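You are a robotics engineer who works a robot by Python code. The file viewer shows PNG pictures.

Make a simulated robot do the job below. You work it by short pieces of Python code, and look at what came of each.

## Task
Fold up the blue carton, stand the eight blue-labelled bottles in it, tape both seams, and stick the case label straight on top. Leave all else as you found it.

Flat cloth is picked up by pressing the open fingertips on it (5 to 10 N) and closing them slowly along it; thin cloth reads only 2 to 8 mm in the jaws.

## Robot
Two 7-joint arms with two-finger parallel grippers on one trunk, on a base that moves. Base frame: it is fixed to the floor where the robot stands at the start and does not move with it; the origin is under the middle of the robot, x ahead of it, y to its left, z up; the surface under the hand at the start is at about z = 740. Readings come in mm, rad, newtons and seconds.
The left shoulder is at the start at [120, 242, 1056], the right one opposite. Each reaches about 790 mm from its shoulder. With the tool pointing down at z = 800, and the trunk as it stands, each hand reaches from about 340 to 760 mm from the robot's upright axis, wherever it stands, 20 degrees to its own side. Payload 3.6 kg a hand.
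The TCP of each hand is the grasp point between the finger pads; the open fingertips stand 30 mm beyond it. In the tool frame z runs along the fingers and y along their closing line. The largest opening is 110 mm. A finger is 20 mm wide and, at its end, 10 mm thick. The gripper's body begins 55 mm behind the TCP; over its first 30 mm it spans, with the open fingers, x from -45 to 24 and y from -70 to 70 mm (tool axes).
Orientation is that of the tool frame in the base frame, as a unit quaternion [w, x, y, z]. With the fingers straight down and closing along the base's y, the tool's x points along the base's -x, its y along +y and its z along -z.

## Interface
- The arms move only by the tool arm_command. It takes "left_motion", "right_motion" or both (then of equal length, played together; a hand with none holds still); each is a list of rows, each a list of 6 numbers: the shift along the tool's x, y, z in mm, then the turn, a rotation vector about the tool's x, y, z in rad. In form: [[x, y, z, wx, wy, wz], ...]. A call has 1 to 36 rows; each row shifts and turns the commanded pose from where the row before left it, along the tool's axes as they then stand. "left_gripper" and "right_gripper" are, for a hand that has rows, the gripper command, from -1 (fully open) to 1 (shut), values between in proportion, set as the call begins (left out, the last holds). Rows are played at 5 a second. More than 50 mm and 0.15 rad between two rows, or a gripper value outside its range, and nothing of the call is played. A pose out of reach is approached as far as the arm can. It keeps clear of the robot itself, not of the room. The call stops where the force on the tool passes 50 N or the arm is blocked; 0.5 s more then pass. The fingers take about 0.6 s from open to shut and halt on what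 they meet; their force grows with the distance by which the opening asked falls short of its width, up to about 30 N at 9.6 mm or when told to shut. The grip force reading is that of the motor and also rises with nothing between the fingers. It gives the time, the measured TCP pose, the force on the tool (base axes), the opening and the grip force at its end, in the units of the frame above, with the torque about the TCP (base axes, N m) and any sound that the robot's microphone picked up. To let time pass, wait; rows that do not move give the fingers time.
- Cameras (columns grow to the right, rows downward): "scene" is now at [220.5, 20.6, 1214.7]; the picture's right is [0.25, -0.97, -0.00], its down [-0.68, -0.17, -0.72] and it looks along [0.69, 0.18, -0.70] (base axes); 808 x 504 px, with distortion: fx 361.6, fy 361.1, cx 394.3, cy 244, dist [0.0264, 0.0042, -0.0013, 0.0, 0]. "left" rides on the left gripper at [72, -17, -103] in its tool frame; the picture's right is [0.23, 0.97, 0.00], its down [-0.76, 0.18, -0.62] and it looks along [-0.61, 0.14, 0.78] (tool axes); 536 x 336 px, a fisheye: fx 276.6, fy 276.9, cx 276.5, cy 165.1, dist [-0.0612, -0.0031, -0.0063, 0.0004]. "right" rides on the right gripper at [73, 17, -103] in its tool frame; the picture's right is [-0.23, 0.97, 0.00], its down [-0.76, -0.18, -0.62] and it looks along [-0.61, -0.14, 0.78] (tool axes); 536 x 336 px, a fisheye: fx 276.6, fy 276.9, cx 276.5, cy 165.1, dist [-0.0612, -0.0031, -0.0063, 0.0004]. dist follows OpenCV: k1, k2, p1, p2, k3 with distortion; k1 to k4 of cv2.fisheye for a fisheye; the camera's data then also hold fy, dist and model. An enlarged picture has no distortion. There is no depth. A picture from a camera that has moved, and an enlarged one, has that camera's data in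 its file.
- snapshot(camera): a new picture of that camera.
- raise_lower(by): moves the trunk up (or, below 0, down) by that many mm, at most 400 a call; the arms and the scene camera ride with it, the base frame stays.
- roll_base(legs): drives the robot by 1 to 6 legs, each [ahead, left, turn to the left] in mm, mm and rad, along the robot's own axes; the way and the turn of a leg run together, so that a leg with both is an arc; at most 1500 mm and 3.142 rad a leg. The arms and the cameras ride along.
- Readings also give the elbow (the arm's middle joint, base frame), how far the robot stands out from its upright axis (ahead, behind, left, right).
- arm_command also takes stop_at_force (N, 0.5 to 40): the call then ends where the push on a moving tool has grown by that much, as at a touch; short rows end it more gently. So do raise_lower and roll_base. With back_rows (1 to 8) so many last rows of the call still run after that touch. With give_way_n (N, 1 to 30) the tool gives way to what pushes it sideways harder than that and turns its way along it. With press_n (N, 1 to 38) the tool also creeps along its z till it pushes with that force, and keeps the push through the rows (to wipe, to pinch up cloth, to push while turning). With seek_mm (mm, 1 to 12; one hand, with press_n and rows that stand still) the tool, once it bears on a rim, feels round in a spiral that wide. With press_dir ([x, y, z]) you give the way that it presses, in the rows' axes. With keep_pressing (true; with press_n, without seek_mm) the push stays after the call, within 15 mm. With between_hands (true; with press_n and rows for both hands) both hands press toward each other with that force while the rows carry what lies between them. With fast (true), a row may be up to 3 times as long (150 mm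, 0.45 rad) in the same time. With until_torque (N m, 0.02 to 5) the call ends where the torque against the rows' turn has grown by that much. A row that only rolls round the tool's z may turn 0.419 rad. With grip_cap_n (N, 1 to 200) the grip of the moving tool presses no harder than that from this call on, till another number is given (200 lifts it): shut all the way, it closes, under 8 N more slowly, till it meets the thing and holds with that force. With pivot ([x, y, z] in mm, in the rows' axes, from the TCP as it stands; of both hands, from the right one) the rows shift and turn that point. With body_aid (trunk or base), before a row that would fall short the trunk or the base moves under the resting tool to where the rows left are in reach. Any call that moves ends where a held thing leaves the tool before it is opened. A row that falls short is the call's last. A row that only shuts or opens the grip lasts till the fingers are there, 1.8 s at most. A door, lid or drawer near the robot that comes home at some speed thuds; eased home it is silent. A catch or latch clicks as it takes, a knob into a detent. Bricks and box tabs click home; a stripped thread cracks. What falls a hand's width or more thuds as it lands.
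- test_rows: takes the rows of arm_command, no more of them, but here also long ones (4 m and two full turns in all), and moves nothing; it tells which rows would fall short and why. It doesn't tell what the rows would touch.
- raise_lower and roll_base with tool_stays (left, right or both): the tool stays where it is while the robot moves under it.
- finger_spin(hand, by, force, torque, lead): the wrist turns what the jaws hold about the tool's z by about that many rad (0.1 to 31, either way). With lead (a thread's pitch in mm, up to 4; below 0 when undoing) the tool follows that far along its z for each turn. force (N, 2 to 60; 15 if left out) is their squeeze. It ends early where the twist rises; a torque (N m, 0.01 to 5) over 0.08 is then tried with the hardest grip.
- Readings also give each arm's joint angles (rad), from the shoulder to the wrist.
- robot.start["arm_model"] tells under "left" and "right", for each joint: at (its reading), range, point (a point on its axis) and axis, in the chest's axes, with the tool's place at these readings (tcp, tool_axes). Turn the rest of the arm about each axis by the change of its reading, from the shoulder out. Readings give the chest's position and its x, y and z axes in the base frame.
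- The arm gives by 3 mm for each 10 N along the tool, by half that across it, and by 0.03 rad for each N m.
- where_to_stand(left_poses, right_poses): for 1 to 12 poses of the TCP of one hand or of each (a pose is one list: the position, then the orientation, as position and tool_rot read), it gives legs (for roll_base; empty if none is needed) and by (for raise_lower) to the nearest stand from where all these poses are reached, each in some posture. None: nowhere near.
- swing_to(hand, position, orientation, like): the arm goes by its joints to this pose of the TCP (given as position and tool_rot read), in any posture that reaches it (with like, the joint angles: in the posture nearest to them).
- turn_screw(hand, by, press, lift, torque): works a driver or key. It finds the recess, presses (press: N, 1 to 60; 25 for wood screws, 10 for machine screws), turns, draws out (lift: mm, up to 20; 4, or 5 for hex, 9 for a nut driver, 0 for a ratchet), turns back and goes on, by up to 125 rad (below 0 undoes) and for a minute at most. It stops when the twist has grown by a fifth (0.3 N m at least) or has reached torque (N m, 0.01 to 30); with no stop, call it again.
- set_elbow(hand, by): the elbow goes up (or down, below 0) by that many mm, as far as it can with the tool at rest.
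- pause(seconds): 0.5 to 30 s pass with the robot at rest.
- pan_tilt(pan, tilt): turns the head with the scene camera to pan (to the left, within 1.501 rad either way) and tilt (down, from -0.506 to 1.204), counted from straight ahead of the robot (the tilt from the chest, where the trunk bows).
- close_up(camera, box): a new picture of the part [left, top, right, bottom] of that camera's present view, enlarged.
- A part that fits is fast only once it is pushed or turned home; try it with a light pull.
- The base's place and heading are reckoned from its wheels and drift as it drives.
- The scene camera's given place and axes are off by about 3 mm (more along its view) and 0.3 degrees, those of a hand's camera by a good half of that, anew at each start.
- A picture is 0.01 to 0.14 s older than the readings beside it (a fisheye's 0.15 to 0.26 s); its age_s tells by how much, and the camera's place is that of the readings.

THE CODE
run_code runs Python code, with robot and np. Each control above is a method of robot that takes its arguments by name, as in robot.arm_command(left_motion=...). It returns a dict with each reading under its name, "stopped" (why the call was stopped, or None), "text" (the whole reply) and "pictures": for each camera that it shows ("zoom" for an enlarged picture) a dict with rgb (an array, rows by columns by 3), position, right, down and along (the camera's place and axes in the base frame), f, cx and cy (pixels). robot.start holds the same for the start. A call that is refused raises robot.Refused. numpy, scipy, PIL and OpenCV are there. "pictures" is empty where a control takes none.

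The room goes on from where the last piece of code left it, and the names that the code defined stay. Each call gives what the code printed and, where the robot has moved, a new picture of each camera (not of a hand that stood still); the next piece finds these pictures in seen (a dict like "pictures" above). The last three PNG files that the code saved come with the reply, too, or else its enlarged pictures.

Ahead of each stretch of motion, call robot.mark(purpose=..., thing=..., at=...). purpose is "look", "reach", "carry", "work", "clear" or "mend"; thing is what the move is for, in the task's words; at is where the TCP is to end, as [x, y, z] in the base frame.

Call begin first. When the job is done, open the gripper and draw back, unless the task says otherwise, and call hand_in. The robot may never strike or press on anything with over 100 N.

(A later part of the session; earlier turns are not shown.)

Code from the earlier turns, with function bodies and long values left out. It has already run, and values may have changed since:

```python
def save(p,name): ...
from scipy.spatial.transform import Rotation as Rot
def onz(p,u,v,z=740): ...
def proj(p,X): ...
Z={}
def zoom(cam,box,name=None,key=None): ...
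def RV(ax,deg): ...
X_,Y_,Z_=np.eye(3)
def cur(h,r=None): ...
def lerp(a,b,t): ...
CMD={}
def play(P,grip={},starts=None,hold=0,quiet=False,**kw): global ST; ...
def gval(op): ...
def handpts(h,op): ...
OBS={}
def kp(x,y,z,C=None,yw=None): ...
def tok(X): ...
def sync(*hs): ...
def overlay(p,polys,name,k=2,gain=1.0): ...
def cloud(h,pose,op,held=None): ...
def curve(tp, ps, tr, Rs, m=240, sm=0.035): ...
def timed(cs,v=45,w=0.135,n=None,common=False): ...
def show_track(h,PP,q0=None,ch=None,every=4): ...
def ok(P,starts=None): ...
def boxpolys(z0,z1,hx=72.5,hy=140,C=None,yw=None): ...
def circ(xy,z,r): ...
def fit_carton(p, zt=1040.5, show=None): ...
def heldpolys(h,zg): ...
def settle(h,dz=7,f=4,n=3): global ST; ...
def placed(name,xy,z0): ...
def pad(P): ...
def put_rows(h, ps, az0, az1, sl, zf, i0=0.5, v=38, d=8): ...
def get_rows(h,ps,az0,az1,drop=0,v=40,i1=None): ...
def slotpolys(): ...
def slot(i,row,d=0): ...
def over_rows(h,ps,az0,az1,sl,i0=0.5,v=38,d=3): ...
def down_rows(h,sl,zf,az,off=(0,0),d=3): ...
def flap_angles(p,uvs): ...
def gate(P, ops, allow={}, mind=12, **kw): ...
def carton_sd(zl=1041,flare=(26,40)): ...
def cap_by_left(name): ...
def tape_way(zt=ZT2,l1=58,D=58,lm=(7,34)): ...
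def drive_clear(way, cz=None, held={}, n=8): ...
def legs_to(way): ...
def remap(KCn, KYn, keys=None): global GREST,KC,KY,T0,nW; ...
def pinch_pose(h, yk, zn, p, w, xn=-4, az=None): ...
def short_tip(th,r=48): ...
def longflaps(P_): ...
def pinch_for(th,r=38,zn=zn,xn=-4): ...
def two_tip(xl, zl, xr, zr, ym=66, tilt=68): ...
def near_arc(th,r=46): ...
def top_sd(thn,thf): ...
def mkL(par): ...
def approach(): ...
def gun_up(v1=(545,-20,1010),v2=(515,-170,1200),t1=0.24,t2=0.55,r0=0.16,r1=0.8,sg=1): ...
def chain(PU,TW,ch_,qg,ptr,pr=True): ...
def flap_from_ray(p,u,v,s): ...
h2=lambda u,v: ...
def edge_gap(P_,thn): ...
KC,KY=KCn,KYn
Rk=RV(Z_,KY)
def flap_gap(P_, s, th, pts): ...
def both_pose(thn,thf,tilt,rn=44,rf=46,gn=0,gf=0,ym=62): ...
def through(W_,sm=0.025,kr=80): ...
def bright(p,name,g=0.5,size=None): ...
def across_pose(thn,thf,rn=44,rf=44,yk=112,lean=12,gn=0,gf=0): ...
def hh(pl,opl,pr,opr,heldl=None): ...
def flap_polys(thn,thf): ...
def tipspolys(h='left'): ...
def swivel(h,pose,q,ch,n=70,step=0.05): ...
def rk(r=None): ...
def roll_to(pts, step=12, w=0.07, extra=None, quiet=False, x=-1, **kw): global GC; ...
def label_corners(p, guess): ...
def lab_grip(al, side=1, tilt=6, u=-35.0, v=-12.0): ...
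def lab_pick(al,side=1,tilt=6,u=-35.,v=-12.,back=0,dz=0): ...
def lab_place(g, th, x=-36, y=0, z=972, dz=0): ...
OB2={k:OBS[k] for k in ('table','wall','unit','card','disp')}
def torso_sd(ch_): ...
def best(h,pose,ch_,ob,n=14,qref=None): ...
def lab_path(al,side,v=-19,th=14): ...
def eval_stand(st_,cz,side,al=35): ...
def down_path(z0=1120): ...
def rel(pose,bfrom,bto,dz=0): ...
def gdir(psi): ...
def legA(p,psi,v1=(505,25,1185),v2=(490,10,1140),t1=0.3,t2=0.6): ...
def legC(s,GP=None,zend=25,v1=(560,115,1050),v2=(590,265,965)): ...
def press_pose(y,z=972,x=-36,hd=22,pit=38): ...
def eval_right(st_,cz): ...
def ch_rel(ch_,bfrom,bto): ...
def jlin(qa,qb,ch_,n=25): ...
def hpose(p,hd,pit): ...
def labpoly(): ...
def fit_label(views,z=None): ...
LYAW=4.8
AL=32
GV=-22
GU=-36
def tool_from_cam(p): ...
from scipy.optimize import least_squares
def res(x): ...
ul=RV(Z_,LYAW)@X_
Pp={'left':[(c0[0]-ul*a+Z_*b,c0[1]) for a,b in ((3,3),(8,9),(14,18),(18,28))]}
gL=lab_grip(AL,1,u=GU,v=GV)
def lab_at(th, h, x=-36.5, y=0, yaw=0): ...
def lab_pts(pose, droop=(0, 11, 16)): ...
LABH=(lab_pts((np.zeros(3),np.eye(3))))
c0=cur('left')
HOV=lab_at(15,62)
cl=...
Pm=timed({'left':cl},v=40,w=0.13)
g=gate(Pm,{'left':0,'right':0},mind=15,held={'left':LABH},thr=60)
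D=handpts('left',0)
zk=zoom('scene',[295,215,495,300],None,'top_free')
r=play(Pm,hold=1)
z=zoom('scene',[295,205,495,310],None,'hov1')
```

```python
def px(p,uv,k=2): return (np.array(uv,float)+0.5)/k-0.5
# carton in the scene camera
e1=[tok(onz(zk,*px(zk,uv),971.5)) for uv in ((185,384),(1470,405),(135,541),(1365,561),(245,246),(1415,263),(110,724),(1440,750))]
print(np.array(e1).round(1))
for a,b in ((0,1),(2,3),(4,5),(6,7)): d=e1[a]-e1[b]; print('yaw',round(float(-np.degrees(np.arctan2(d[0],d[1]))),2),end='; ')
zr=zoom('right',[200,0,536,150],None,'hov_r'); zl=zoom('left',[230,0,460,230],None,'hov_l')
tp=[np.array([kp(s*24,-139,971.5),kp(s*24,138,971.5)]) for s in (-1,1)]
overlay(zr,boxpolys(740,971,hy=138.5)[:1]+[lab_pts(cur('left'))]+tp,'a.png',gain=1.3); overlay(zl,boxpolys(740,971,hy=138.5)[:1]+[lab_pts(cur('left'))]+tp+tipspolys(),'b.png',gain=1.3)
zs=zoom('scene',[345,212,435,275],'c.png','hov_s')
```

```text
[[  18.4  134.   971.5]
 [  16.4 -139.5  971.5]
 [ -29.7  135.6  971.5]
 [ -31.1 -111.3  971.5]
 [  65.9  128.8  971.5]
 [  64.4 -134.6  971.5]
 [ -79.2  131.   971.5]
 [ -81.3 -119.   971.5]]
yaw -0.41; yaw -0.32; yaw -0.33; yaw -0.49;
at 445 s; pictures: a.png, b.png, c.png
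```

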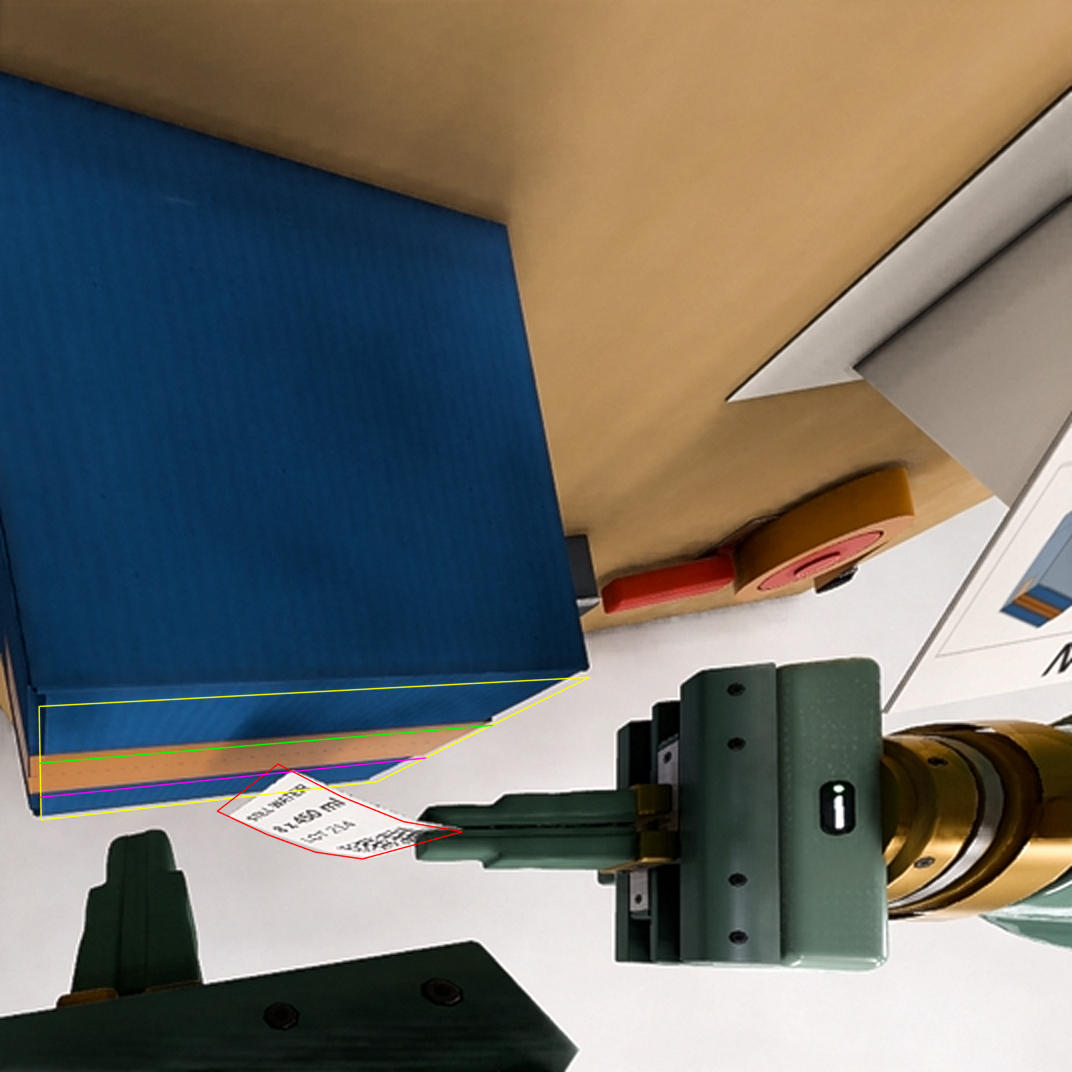

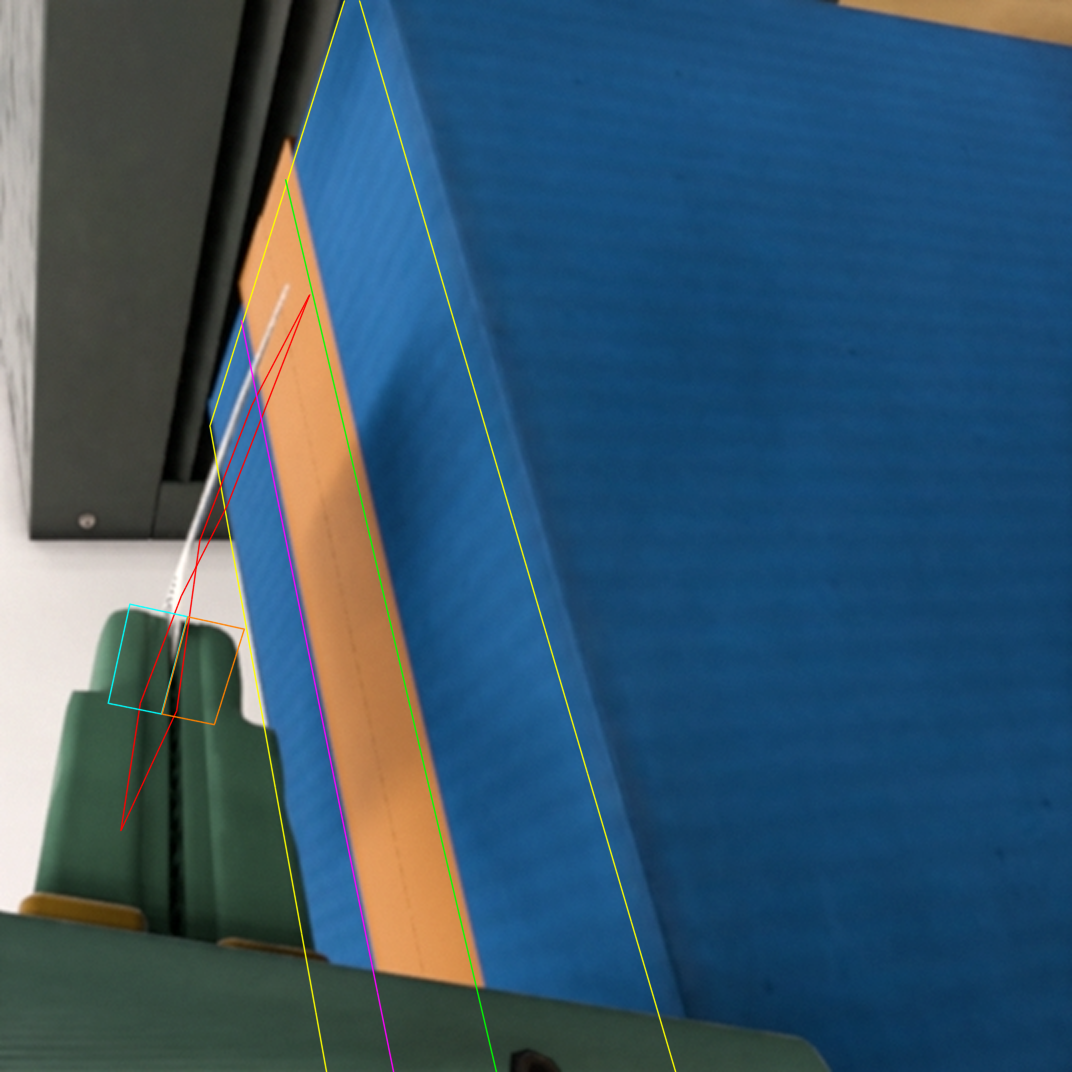

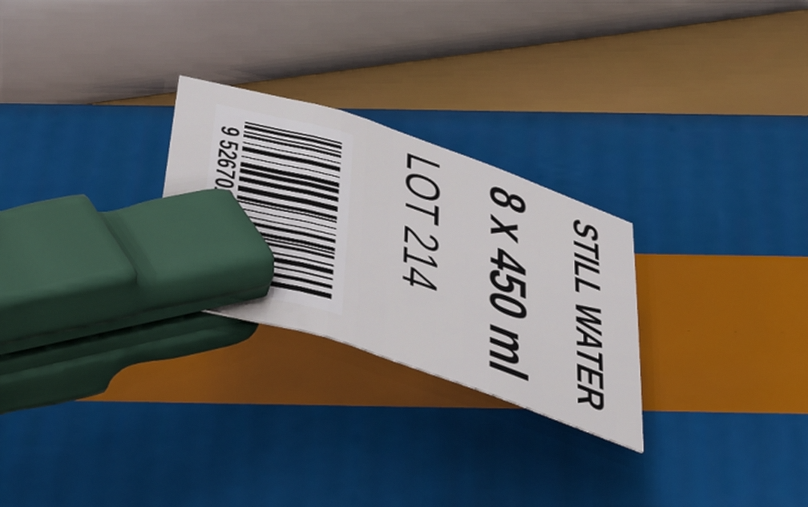

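```python
def lab_model(x):
    # x: front-edge centre (k frame), yaw, pitch, roll, droop1, droop2
    RL=Rk@RV(Z_,-90+x[3])@RV(Y_,x[4])@RV(X_,x[5]); o=kp(*x[:3]); p=np.zeros(3); L_=[p]
    for d in (0,x[6],x[7]): p=p+33.1*np.array([np.cos(np.radians(d)),0,-np.sin(np.radians(d))]); L_.append(p)
    return np.array([o+RL@(q+[0,32.6,0]) for q in L_]),np.array([o+RL@(q-[0,32.6,0]) for q in L_])
def segd(P2,c):
    best_=None
    for a,b in zip(P2[:-1],P2[1:]):
        t=np.clip((c-a)@(b-a)/((b-a)@(b-a)),0,1); d=c-a-t*(b-a); s_=np.sign(d[0]*(b-a)[1]-d[1]*(b-a)[0])*np.linalg.norm(d)
        if best_ is None or abs(s_)<abs(best_): best_=s_
    return best_
def res(x):
    F_,N_=lab_model(x); f=proj(zs,F_); n=proj(zs,N_)
    r_=list(f[0]-[179,75])+list(f[3]-[632,223])+list(n[3]-[643,453])
    r_+=[segd(np.array([f[0],n[0]]),np.array([164,196.]))]+[segd(f,np.array(c,float)) for c in ((337,107),(480,161))]+[segd(n,np.array(c,float)) for c in ((205,313),(327,338),(480,391))]
    return np.r_[r_,(x[4]-15)*1,(x[5])*2,(x[2]-1038)*0.3]
o=least_squares(res,[-36,47,1038,0,15,0,10,14]); print(o.x.round(1),o.fun.round(1))
F_,N_=lab_model(o.x); print(np.array([tok(v) for v in F_]).round(1),np.array([tok(v) for v in N_]).round(1))
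print('model',np.array([tok(x) for x in lab_pts(cur('left'))])[[0,3,4,7]].round(1))
for zz in (995,1000,1005):
    a,b=tok(onz(zs,632,223,zz)),tok(onz(zs,643,453,zz)); print(zz,a.round(1),b.round(1),np.linalg.norm(a-b).round(1),np.degrees(np.arctan2((a-b)[1],(a-b)[0])).round(2))
```

```text
[ -29.6   52.9 1028.8    0.5   14.7    1.3   11.    13.1] [-0.1 -0.4  0.1  0.3  0.7  0.4  0.7  0.9  0.1 -0.1 -1.  -0.1 -0.3  2.6 -2.8]
[[   3.    53.  1029.5]
 [   3.2   21.  1021.1]
 [   3.6   -8.8 1006.7]
 [   4.   -38.1  991.3]] [[ -62.2   52.9 1028. ]
 [ -62.    20.8 1019.6]
 [ -61.6   -9.  1005.3]
 [ -61.2  -38.3  989.8]]
model [[  -2.3   46.  1038.6]
 [  -2.3  -44.1  998.4]
 [ -67.7  -44.   998.3]
 [ -67.7   46.  1038.5]]
995 [ -0.2 -37.8 995. ] [-66.2 -37.7 995. ] 66.0 -0.07
1000 [  -6.   -37.4 1000. ] [ -71.1  -37.3 1000. ] 65.1 -0.07
1005 [ -11.9  -36.9 1005. ] [ -76.1  -36.9 1005. ] 64.3 -0.07
at 445 s; pictures: none, as the robot has not moved
```

```python
KC=kp(-5.5,-1.5,0)[:2]; KY=KY-0.4; Rk=RV(Z_,KY); OB2['top']=OBS['carton']=top_sd(90,90); print(KC,KY)
print('now',np.array([tok(x) for x in lab_pts(cur('left'),(0,11,13))])[[0,3,4,7]].round(1))
c0=cur('left'); tipn=tok(c0[0]+30*c0[1][:,2]); print('tip',tipn)
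def lab_tip(th,h,y,x=-56.0,yaw=0):
    RL=Rk@RV(Z_,-90+yaw)@RV(Y_,th); R=RL@gL[1]; return (kp(x,y,971.5+h)-30*R[:,2],R)
D=handpts('left',0); D6=handpts('left',8)
for th,h in ((15,36),(18,16),(20,18),(22,20),(24,22)):
    pp=lab_tip(th,h,41); print(th,h,{k:round(float(OB2['top'](pp[0]+v@pp[1].T).min()),1) for k,v in D6.items()},tok(lab_pts(pp,(0,11,13))[4]).round(1))
```

```text
[ 483.65 -289.5 ] -5.4649985178660305
now [[   2.9   47.5 1038.6]
 [   3.5  -43.4  999.9]
 [ -61.9  -43.8  999.8]
 [ -62.5   47.1 1038.5]]
tip [ -51.76   33.93 1034.93]
15 36 {'fing': 19.6, 'body': 7.9, 'cam': 104.9, 'wrist': 64.0} [-66.7 -36.7 972.4]
18 16 {'fing': -0.5, 'body': 7.9, 'cam': 97.7, 'wrist': 59.4} [-66.7 -34.8 948.4]
20 18 {'fing': 1.5, 'body': 7.9, 'cam': 99.4, 'wrist': 61.8} [-66.7 -33.4 947.8]
22 20 {'fing': 3.5, 'body': 8.7, 'cam': 101.2, 'wrist': 64.4} [-66.7 -31.9 947.2]
24 22 {'fing': 5.6, 'body': 9.1, 'cam': 103.0, 'wrist': 67.6} [-66.7 -30.3 946.7]
at 445 s; pictures: none, as the robot has not moved
```

```python
sync('left'); c0=cur('left'); T1=lab_tip(17,44,35,x=-56.3,yaw=-0.1)
Pq={'left':[lerp(c0,T1,t) for t in (0.4,0.8,1)]}
if ok(Pq):
    r=play(Pq,hold=2); print(cur('left')[0]-T1[0],np.degrees(Rot.from_matrix(cur('left')[1]@T1[1].T).as_rotvec()))
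zs=zoom('scene',[335,220,445,295],'a.png','hov_s2')
zl=zoom('left',[230,0,400,170],None,'hov_l2'); tp=[np.array([kp(s*24,-139,971.5),kp(s*24,138,971.5)]) for s in (-1,1)]
overlay(zl,boxpolys(740,971,hy=138.5)[:1]+[lab_pts(cur('left'),(0,11,13))]+tp,'b.png',gain=1.3)
```

```text
TEST: every row is in reach
left [417.5, -223.5, 1021.4] z [0.447, -0.86, -0.246] x [-0.89, -0.42, -0.15] F [0.2, -0.2, 0.8] T [-0.01, 0.0, -0.01] op 0.1 gf 29.8 elb [255.7, 187.0, 1199.2]
right [375.7, -400.6, 1048.9] z [0.756, 0.227, -0.614] x [-0.59, -0.18, -0.79] F [-0.2, -0.3, -0.5] T [-0.01, 0.01, 0.0] op 0.0 gf 23.5 elb [57.5, -568.9, 968.6]
stopped: None ["left joints allow a turn about the tool's z of: [0.873, -6.283]", 'stops so far: 1, the hardest at 52 N']
[ 0.02  0.04 -1.54] [-0.19  0.16 -0.05]
at 446 s; pictures: scene, left, a.png, b.png
```

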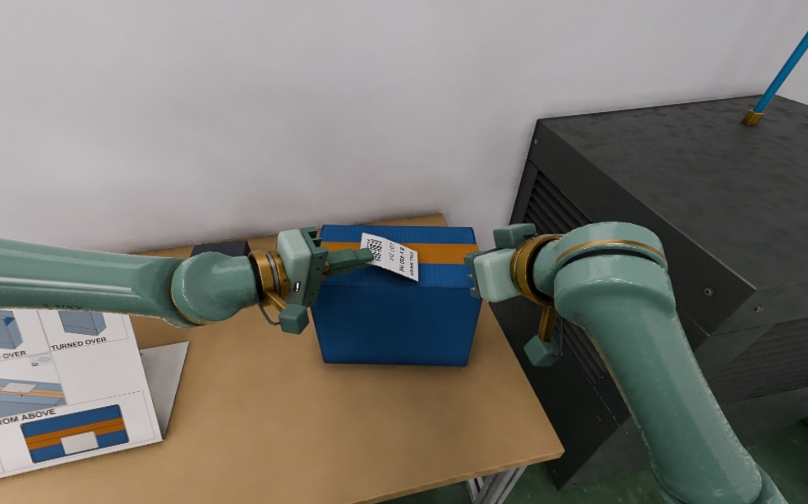

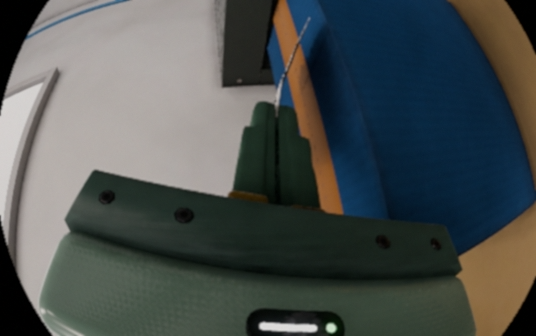

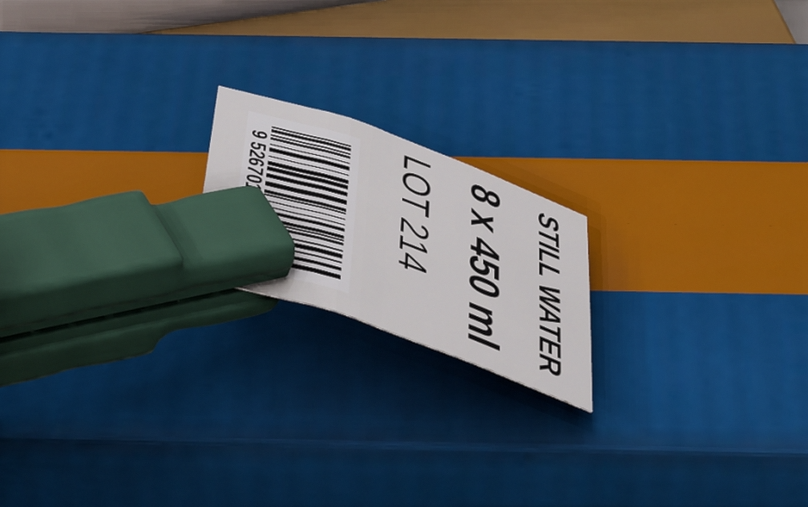

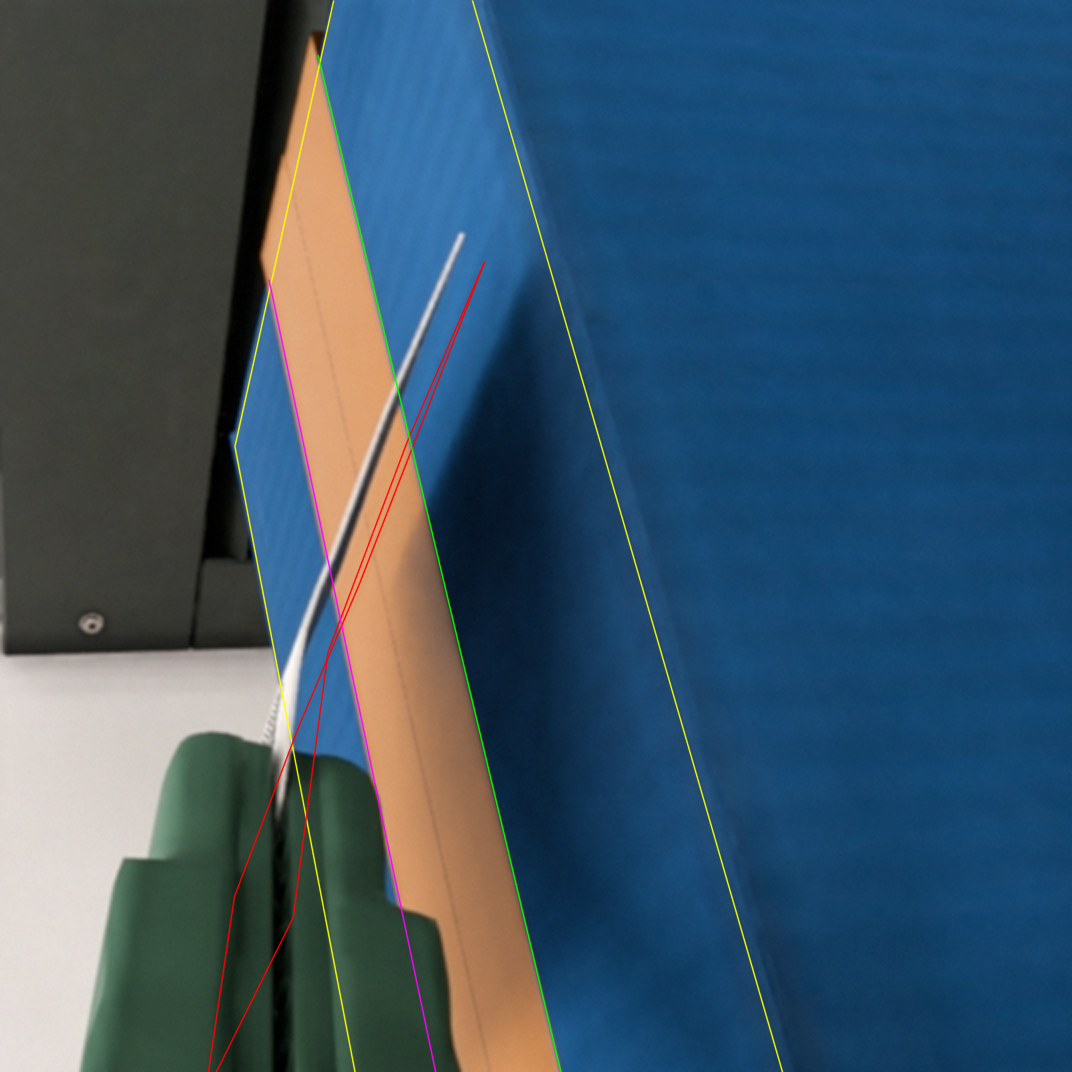

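```python
a,b=tok(onz(zs,587,216,980)),tok(onz(zs,593,412,980)); print(a.round(1),b.round(1),np.degrees(np.arctan2((a-b)[1],(a-b)[0])).round(2))
a,b=tok(onz(zs,5,149.5,971.5)),tok(onz(zs,800,162,971.5)); print('tape far edge',a.round(1),b.round(1),-np.degrees(np.arctan2((a-b)[0],(a-b)[1])).round(2))
sync(); c0=cur('left'); cr=cur('right'); print(tok(c0[0]+30*c0[1][:,2]))
T2=lab_tip(17.5,33.5,35,x=-56.3,yaw=-0.1); T3=lab_tip(18.5,25,39.5,x=-56.3,yaw=-0.1); T4=lab_tip(19.5,18.5,41,x=-56.3,yaw=-0.1)
PLl=[T2,lerp(T2,T3,0.5),T3,lerp(T3,T4,0.5),T4,T4]
RP0=press_pose(-26,971.5+9,x=-36)
crv=curve([0,0.7,1],[cr[0],press_pose(-34,971.5+36,x=-40)[0],RP0[0]],[0,1],[cr[1],RP0[1]],sm=0.06)
PRr=timed({'right':crv},n=6)['right']
Pm={'left':PLl,'right':PRr}
g=gate(Pm,{'left':0,'right':0},allow={'carton':1.5},thr=60); print(g)
print([hh(a_,0,b_,0)[0] for a_,b_ in zip(PLl,PRr)]); print([tok(p[0]+p[1]@np.array([8,0,30])).round() for p in PRr])
Dr=handpts('right',0); print({k:round(float(OB2['top'](press_pose(-26,971.5)[0]+v@RP0[1].T).min()),1) for k,v in Dr.items()})
```

```text
[ -8.  -34.7 980. ] [-72.6 -34.5 980. ] -0.12
tape far edge [ 22.7 112.9 971.5] [ 22.8 -89.8 971.5] 0.04
[ -56.32   35.   1014.01]
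left 6 rows E0 mg0.43 dq0.01 [ 1.64  1.05 -2.1   2.07 -0.77 -0.39 -2.57]
right 6 rows E0 mg0.40 dq0.08 [ 0.75 -0.   -0.78  1.77  0.65 -1.6   0.84]
arm-arm 56 5 [(('right', 'hand', 'carton'), (5.9, 5)), (('left', 'hand', 'carton'), (7.0, 5))]
TEST: every row is in reach
True
[(120, 'fing', 'fing'), (102, 'fing', 'fing'), (85, 'fing', 'fing'), (67, 'fing', 'fing'), (57, 'fing', 'fing'), (53, 'fing', 'fing')]
[array([ -75., -104., 1022.]), array([ -64.,  -83., 1018.]), array([ -54.,  -62., 1013.]), array([ -44.,  -41., 1009.]), array([-38., -29., 991.]), array([-36., -26., 981.])]
{'fing': -0.1, 'body': 40.0, 'cam': 80.8, 'wrist': 96.2}
at 446 s; pictures: scene
```

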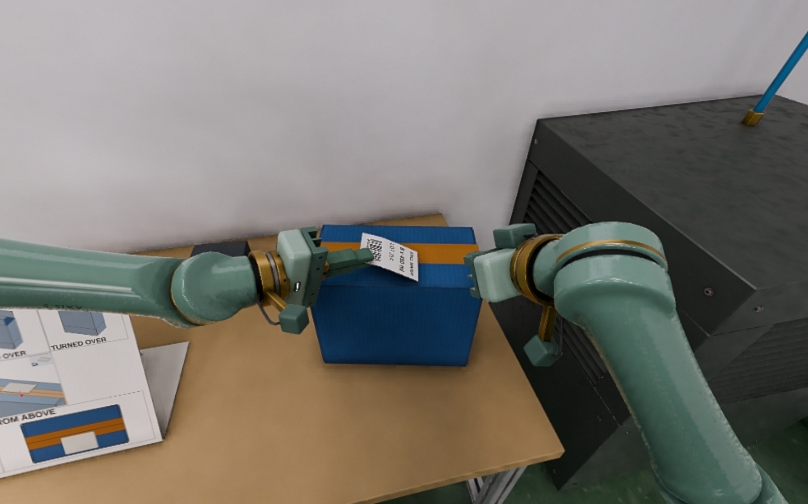

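```python
XT=-54.3
T2=lab_tip(17.5,35,35,x=XT); T3=lab_tip(18.5,25,39,x=XT); T4=lab_tip(19.5,19,40.5,x=XT)
PLl=[lerp(c0,T2,0.5),T2,lerp(T2,T3,0.5),T3,lerp(T3,T4,0.6),T4]
RN=press_pose(-80,971.5+32,x=-55)
PRr=[lerp(cr,RN,t) for t in (0.1,0.3,0.55,0.8,0.95,1)]
Pm={'left':PLl,'right':PRr}
if gate(Pm,{'left':0,'right':0},allow={'carton':1.5},thr=40):
    r=play(Pm,hold=1); print(cur('left')[0]-T4[0],r.get('heard'))
zs=zoom('scene',[335,225,445,300],'a.png','lay1')
zl=zoom('left',[230,0,400,170],'b.png','lay1l')
```

```text
left 6 rows E0 mg0.42 dq0.01 [ 1.64  1.04 -2.09  2.06 -0.76 -0.39 -2.57]
right 6 rows E0 mg0.43 dq0.04 [ 0.72  0.1  -0.67  1.95  0.81 -1.73  0.83]
arm-arm 108 5 [(('left', 'hand', 'carton'), (6.2, 5)), (('right', 'hand', 'carton'), (28.9, 5))]
TEST: every row is in reach
left [416.5, -217.3, 1000.4] z [0.456, -0.843, -0.285] x [-0.89, -0.42, -0.17] F [0.3, 0.4, -0.1] T [0.01, -0.02, -0.01] op 0.1 gf 29.9 elb [260.3, 184.7, 1195.7]
right [403.8, -369.8, 1028.5] z [0.756, 0.225, -0.615] x [-0.59, -0.18, -0.79] F [0.2, 0.0, -0.3] T [0.0, 0.02, -0.01] op 0.0 gf 23.9 elb [71.9, -549.8, 970.2]
stopped: None ["left joints allow a turn about the tool's z of: [0.873, -6.283]", "right joints allow a turn about the tool's z of: [1.047, -5.585]", 'stops so far: 1, the hardest at 52 N']
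[-3.41  1.32  1.41] None
at 447 s; pictures: scene, right, left, a.png, b.png
```

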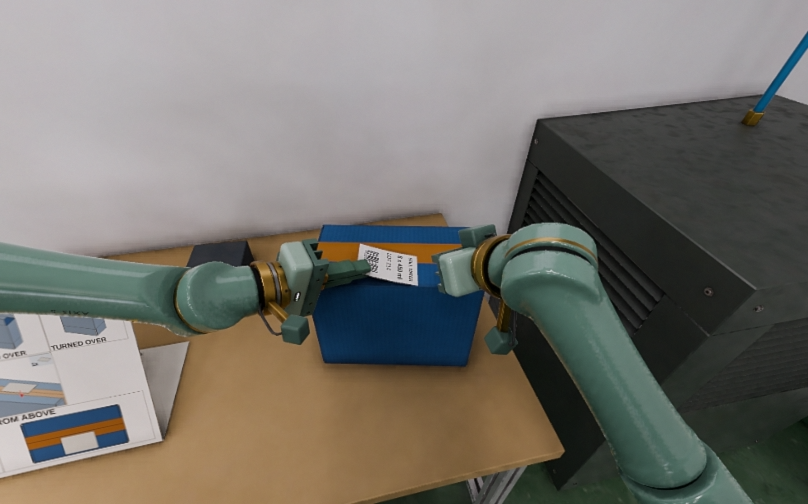

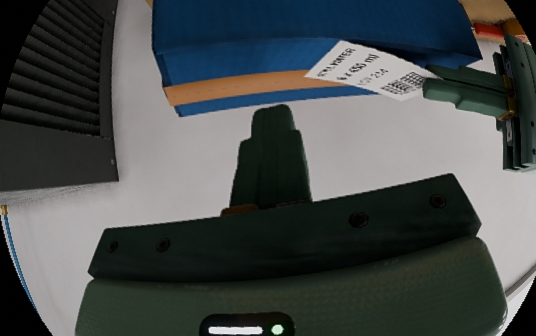

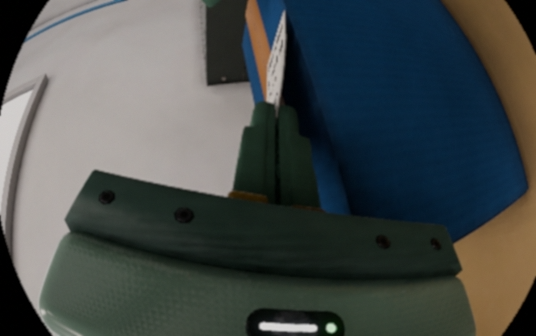

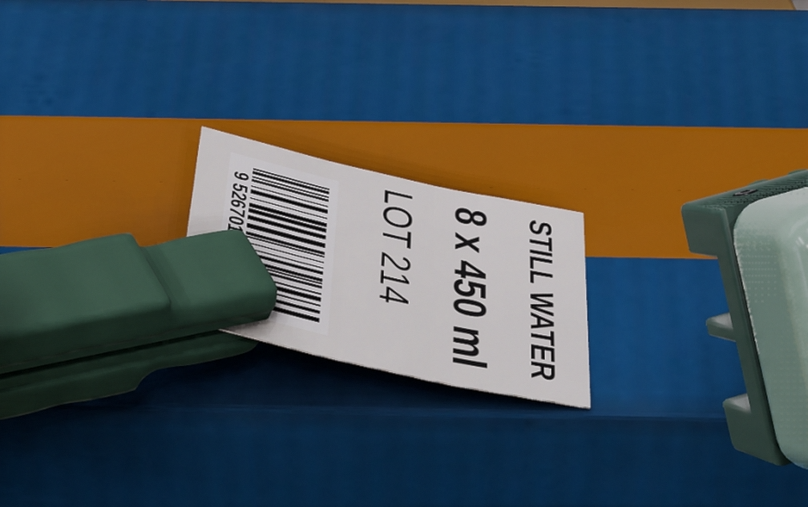

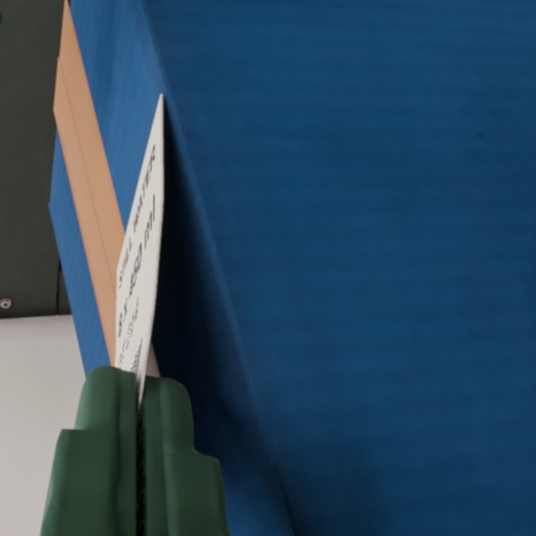

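```python
def meas(zs,pts,z=971.8): return [tok(onz(zs,u,v,z)).round(1) for u,v in pts]
a,b=meas(zs,((583,212),(590,408))); print('label far edge',a,b,np.degrees(np.arctan2((a-b)[1],(a-b)[0])).round(2))
print('tape',meas(zs,((600,125.5),(640,257.5))))
g_=zs['rgb'].astype(float)[395:440,620:660].mean((1,2)); print(g_.round(0))
print('edge',meas(zs,((640,411),(640,416),(640,420)),971))
print(tok(cur('left')[0]+30*cur('left')[1][:,2]),np.degrees(Rot.from_matrix(cur('left')[1]@T4[1].T).as_rotvec()))
```

```text
label far edge [ -9.7 -34.  971.8] [-73.9 -34.2 971.8] 0.18
tape [array([ 22.5, -39. , 971.8]), array([-25.3, -47.3, 971.8])]
[65. 65. 65. 65. 64. 63. 63. 63. 62. 62. 62. 62. 62. 61. 61. 61. 60. 61. 62. 62. 62. 52. 43. 44. 44. 41. 38. 38. 38. 39. 39. 39. 39. 40. 40. 40. 40. 40. 40. 40. 41. 41.
 42. 42. 42.]
edge [array([-73.8, -45.5, 971. ]), array([-75.3, -45.4, 971. ]), array([-76.5, -45.4, 971. ])]
[-57.7   41.6  991.85] [0.03 0.19 0.37]
at 447 s; pictures: none, as the robot has not moved
```

```python
sync('left'); c0=cur('left'); T5=lab_tip(19.5,19.5,41,x=-53.5,yaw=0)
r=play({'left':[lerp(c0,T5,0.5),T5]},hold=2); print(tok(cur('left')[0]+30*cur('left')[1][:,2]),np.degrees(Rot.from_matrix(cur('left')[1]@T5[1].T).as_rotvec()),r.get('heard'))
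zs=zoom('scene',[335,225,445,300],'a.png','lay2')
```

```text
left [422.8, -220.7, 997.6] z [0.451, -0.847, -0.282] x [-0.89, -0.41, -0.18] F [0.6, 0.4, 0.5] T [0.01, 0.0, 0.0] op 0.1 gf 30.4 elb [260.7, 184.8, 1191.3]
right [403.7, -369.9, 1028.6] z [0.756, 0.225, -0.615] x [-0.59, -0.18, -0.79] F [0.7, -0.6, -0.5] T [0.01, 0.01, 0.02] op 0.0 gf 23.0 elb [71.9, -549.8, 970.2]
stopped: None ["left joints allow a turn about the tool's z of: [0.873, -6.283]", 'stops so far: 1, the hardest at 52 N']
[-51.24  38.69 989.14] [ 0.09 -0.3  -0.13] None
at 448 s; pictures: scene, left, a.png
```

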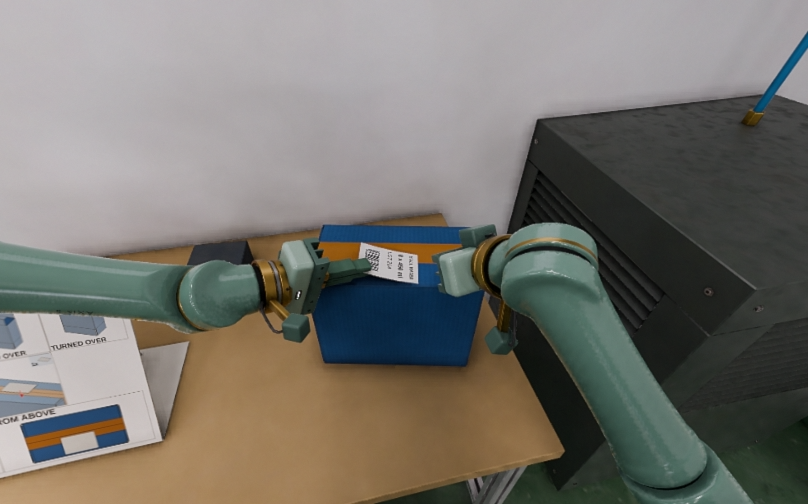

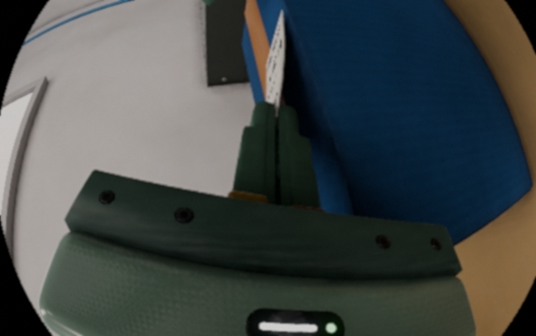

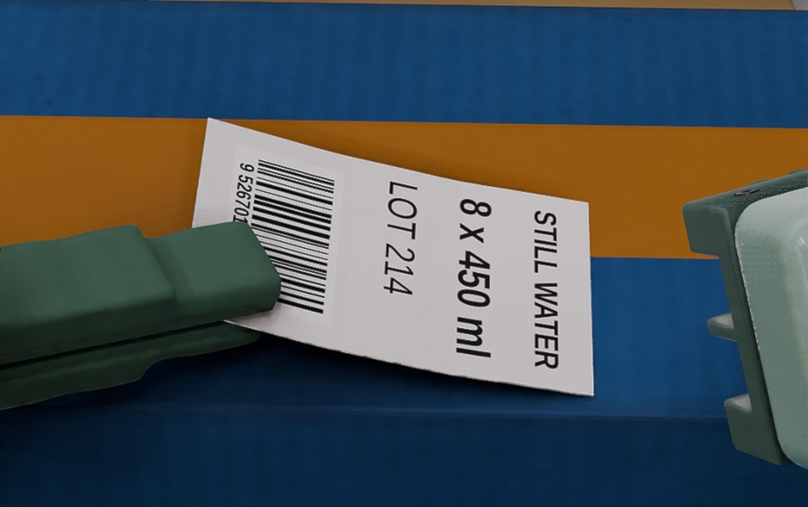

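```python
a,b=meas(zs,((588,202),(594,396))); print('label far edge',a,b,np.degrees(np.arctan2((a-b)[1],(a-b)[0])).round(2))
sync('right'); cr=cur('right')
def rtip(): p,R=cur('right'); return tok(p+R@np.array([8,0,30])).round(1)
XR=-36
PRr=[press_pose(-62,971.5+30,x=-48),press_pose(-40,971.5+26,x=-40),press_pose(-24,971.5+18,x=XR),press_pose(-20,971.5+8,x=XR),press_pose(-20,971.5+2,x=XR),press_pose(-20,971.5-3,x=XR)]
robot.mark(purpose='work',thing='press the case label on',at=[float(v) for v in PRr[-1][0]])
if gate({'right':PRr},{'left':0,'right':0},allow={'carton':-7},thr=40):
    r=play({'right':PRr},hold=2); print(rtip(),r.get('heard'))
zr=zoom('right',[200,20,460,170],'a.png','press1'); zl=zoom('left',[220,0,390,170],'b.png','press1l')
```

```text
label far edge [ -6.1 -35.4 971.8] [-70.3 -35.2 971.8] -0.18
right 6 rows E0 mg0.38 dq0.07 [ 0.73 -0.01 -0.79  1.75  0.62 -1.56  0.83]
arm-arm 47 3 [(('right', 'hand', 'carton'), (-3.1, 5))]
TEST: every row is in reach
left [422.5, -220.8, 997.7] z [0.451, -0.847, -0.282] x [-0.89, -0.41, -0.18] F [1.0, -0.3, -0.3] T [0.04, -0.02, 0.0] op 0.1 gf 30.6 elb [260.7, 184.8, 1191.3]
right [427.2, -310.0, 994.6] z [0.758, 0.23, -0.61] x [-0.58, -0.18, -0.79] F [-0.4, -0.8, 7.5] T [0.04, -0.12, -0.05] op 0.0 gf 23.3 elb [81.4, -510.0, 974.9]
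stopped: None ["right joints allow a turn about the tool's z of: [0.698, -5.585]", 'stops so far: 1, the hardest at 52 N']
[-36.8 -18.6 970. ] None
at 450 s; pictures: scene, right, a.png, b.png
```

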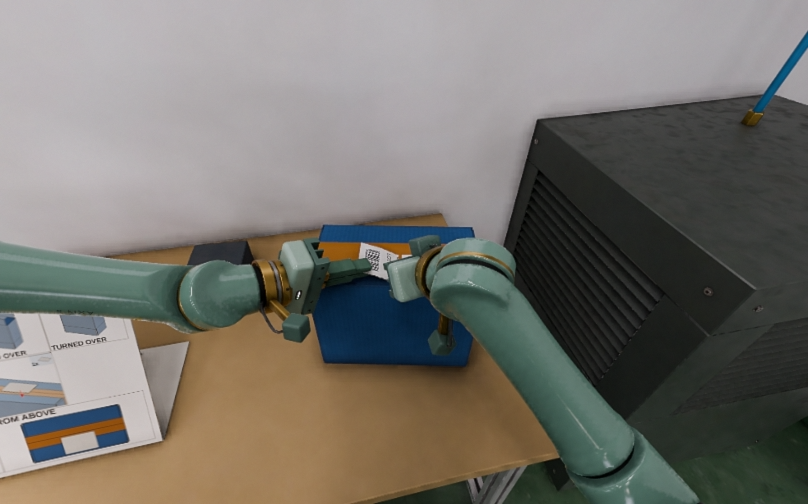

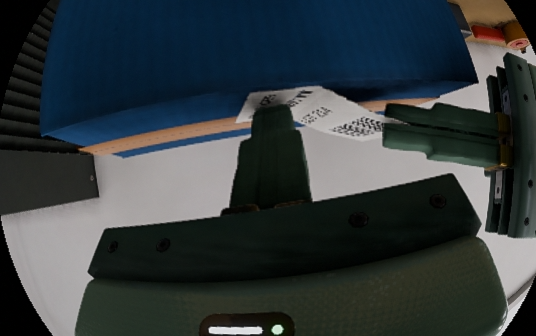

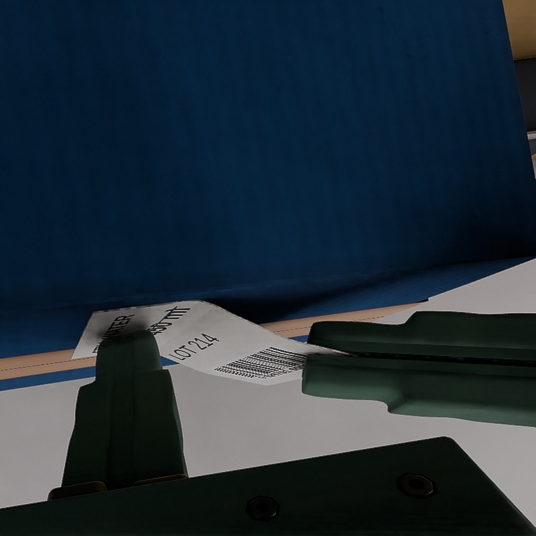

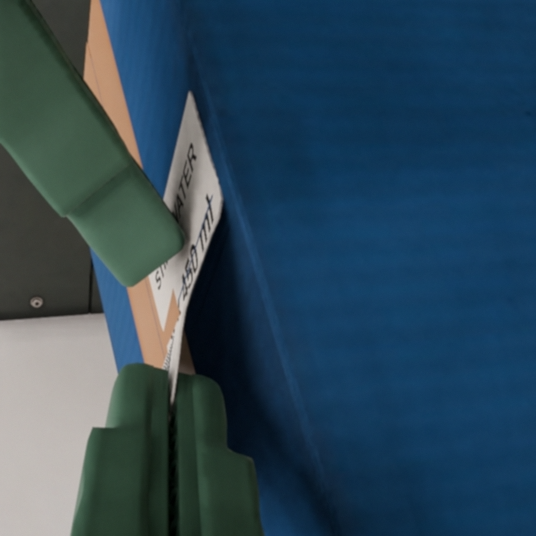

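```python
sync('left'); c0=cur('left'); zt=c0[1][:,2]
LEND=(c0[0]-105*zt+[-25,0,25],c0[1])
PLl=[(c0[0]+[0,0,1.5],c0[1])]+[(c0[0]-d*zt+[0,0,1.5],c0[1]) for d in (6,18,38)]+[lerp((c0[0]-38*zt+[0,0,1.5],c0[1]),LEND,t) for t in (0.4,0.8,1)]
robot.mark(purpose='clear',thing='case label',at=[float(v) for v in LEND[0]])
if gate({'left':PLl},{'left':8,'right':0},allow={'carton':1},thr=40):
    r=play({'left':PLl[:4]},grip={'left':gval(8)}); print(r.get('heard'))
zr=zoom('right',[200,20,460,170],'a.png','rel1'); zl=zoom('left',[200,0,400,200],'b.png','rel1l')
```

```text
left 7 rows E0 mg0.10 dq0.15 [ 2.02  1.5  -2.38  2.39 -0.66 -0.16 -2.9 ]
arm-arm 44 0 [(('left', 'hand', 'carton'), (3.1, 0))]
TEST: every row is in reach
left [405.7, -186.8, 1010.7] z [0.451, -0.847, -0.282] x [-0.89, -0.41, -0.18] F [-0.1, 0.5, 0.4] T [0.02, -0.02, -0.01] op 8.5 gf 0.0 elb [230.6, 215.4, 1199.3]
right [427.1, -310.1, 994.6] z [0.759, 0.227, -0.61] x [-0.58, -0.17, -0.79] F [-0.1, 0.1, 7.2] T [0.01, -0.09, -0.02] op 0.0 gf 23.5 elb [83.1, -514.6, 973.3]
stopped: None ["left joints allow a turn about the tool's z of: [0.873, -6.283]", 'stops so far: 1, the hardest at 52 N']
None
at 451 s; pictures: scene, left, a.png, b.png
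```

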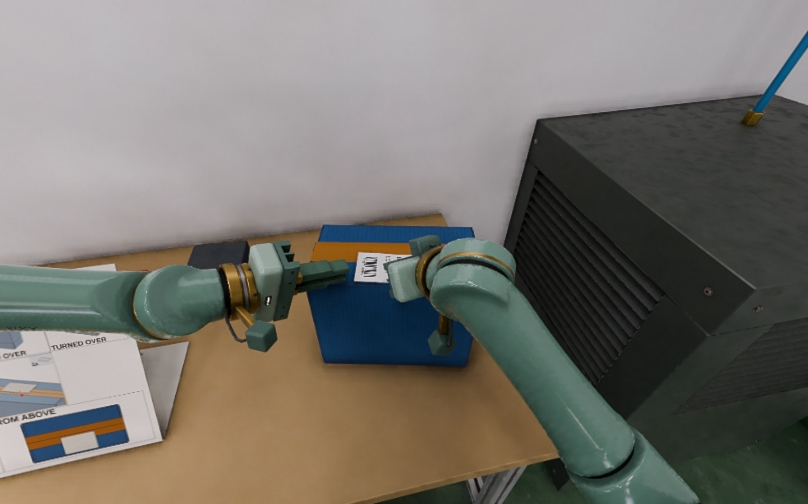

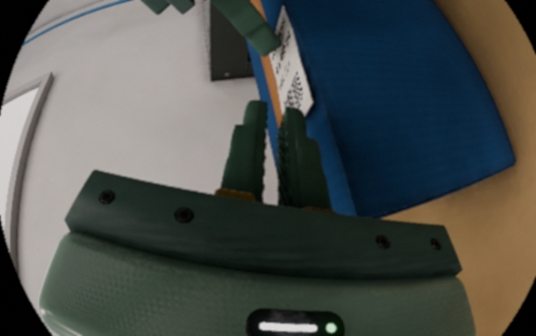

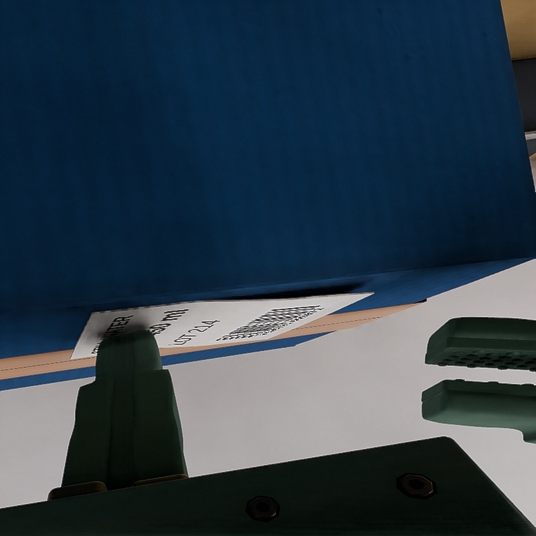

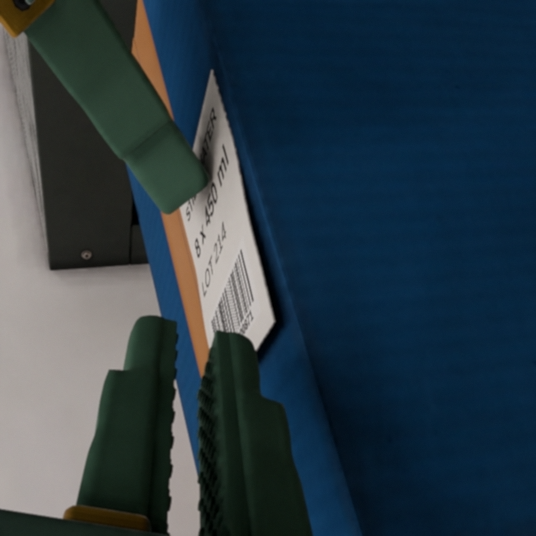

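```python
sync('left'); c0=cur('left'); LEND=(c0[0]+[5,75,60],c0[1])
ys=[-14,-3,9,21,33,44,52]
PRr=[press_pose(y,971.5-4.5,x=XR) for y in ys]
PLl=[lerp(c0,LEND,t) for t in (0.2,0.45,0.7,0.9,1,1,1)]
Pm={'left':PLl,'right':PRr}; stt={'left':c0,'right':CMD['right']}
f=OB2['top']; print([round(float(f(cloud('left',p,110)).min())) for p in [c0]+PLl])
robot.mark(purpose='work',thing='press the case label on',at=[float(v) for v in PRr[-1][0]])
if gate(Pm,{'left':40,'right':0},allow={'carton':-8},thr=40,starts=stt):
    r=play(Pm,starts=stt,grip={'left':gval(30)},hold=1); print(rtip(),r.get('heard'))
zr=zoom('right',[150,20,410,170],'a.png','wipe1'); zl=zoom('left',[220,0,420,200],'b.png','wipe1l')
```

```text
[-10, -10, -1, 13, 29, 38, 38, 38]
left 7 rows E0 mg0.30 dq0.40 [ 1.15  1.48 -1.34  2.19 -0.93  0.12 -2.7 ]
right 7 rows E0 mg0.23 dq0.03 [ 0.77 -0.17 -0.88  1.59  0.49 -1.53  0.9 ]
arm-arm 62 0 [(('right', 'hand', 'carton'), (-4.6, 0)), (('left', 'hand', 'carton'), (12.8, 0))]
TEST: every row is in reach
left [412.0, -114.9, 1069.9] z [0.451, -0.847, -0.282] x [-0.89, -0.41, -0.18] F [-0.8, 0.3, -0.1] T [0.0, 0.01, 0.0] op 30.5 gf 0.1 elb [151.6, 266.1, 1193.7]
right [434.1, -240.9, 994.7] z [0.762, 0.228, -0.607] x [-0.58, -0.17, -0.8] F [-0.2, -0.2, 10.8] T [0.11, -0.19, -0.01] op 0.0 gf 23.7 elb [97.5, -459.9, 986.7]
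stopped: None ["left joints allow a turn about the tool's z of: [0.524, -6.283]", "right joints allow a turn about the tool's z of: [0.349, -5.585]", 'stops so far: 1, the hardest at 52 N']
[-36.3  50.8 970.1] None
at 454 s; pictures: scene, right, left, a.png, b.png
```

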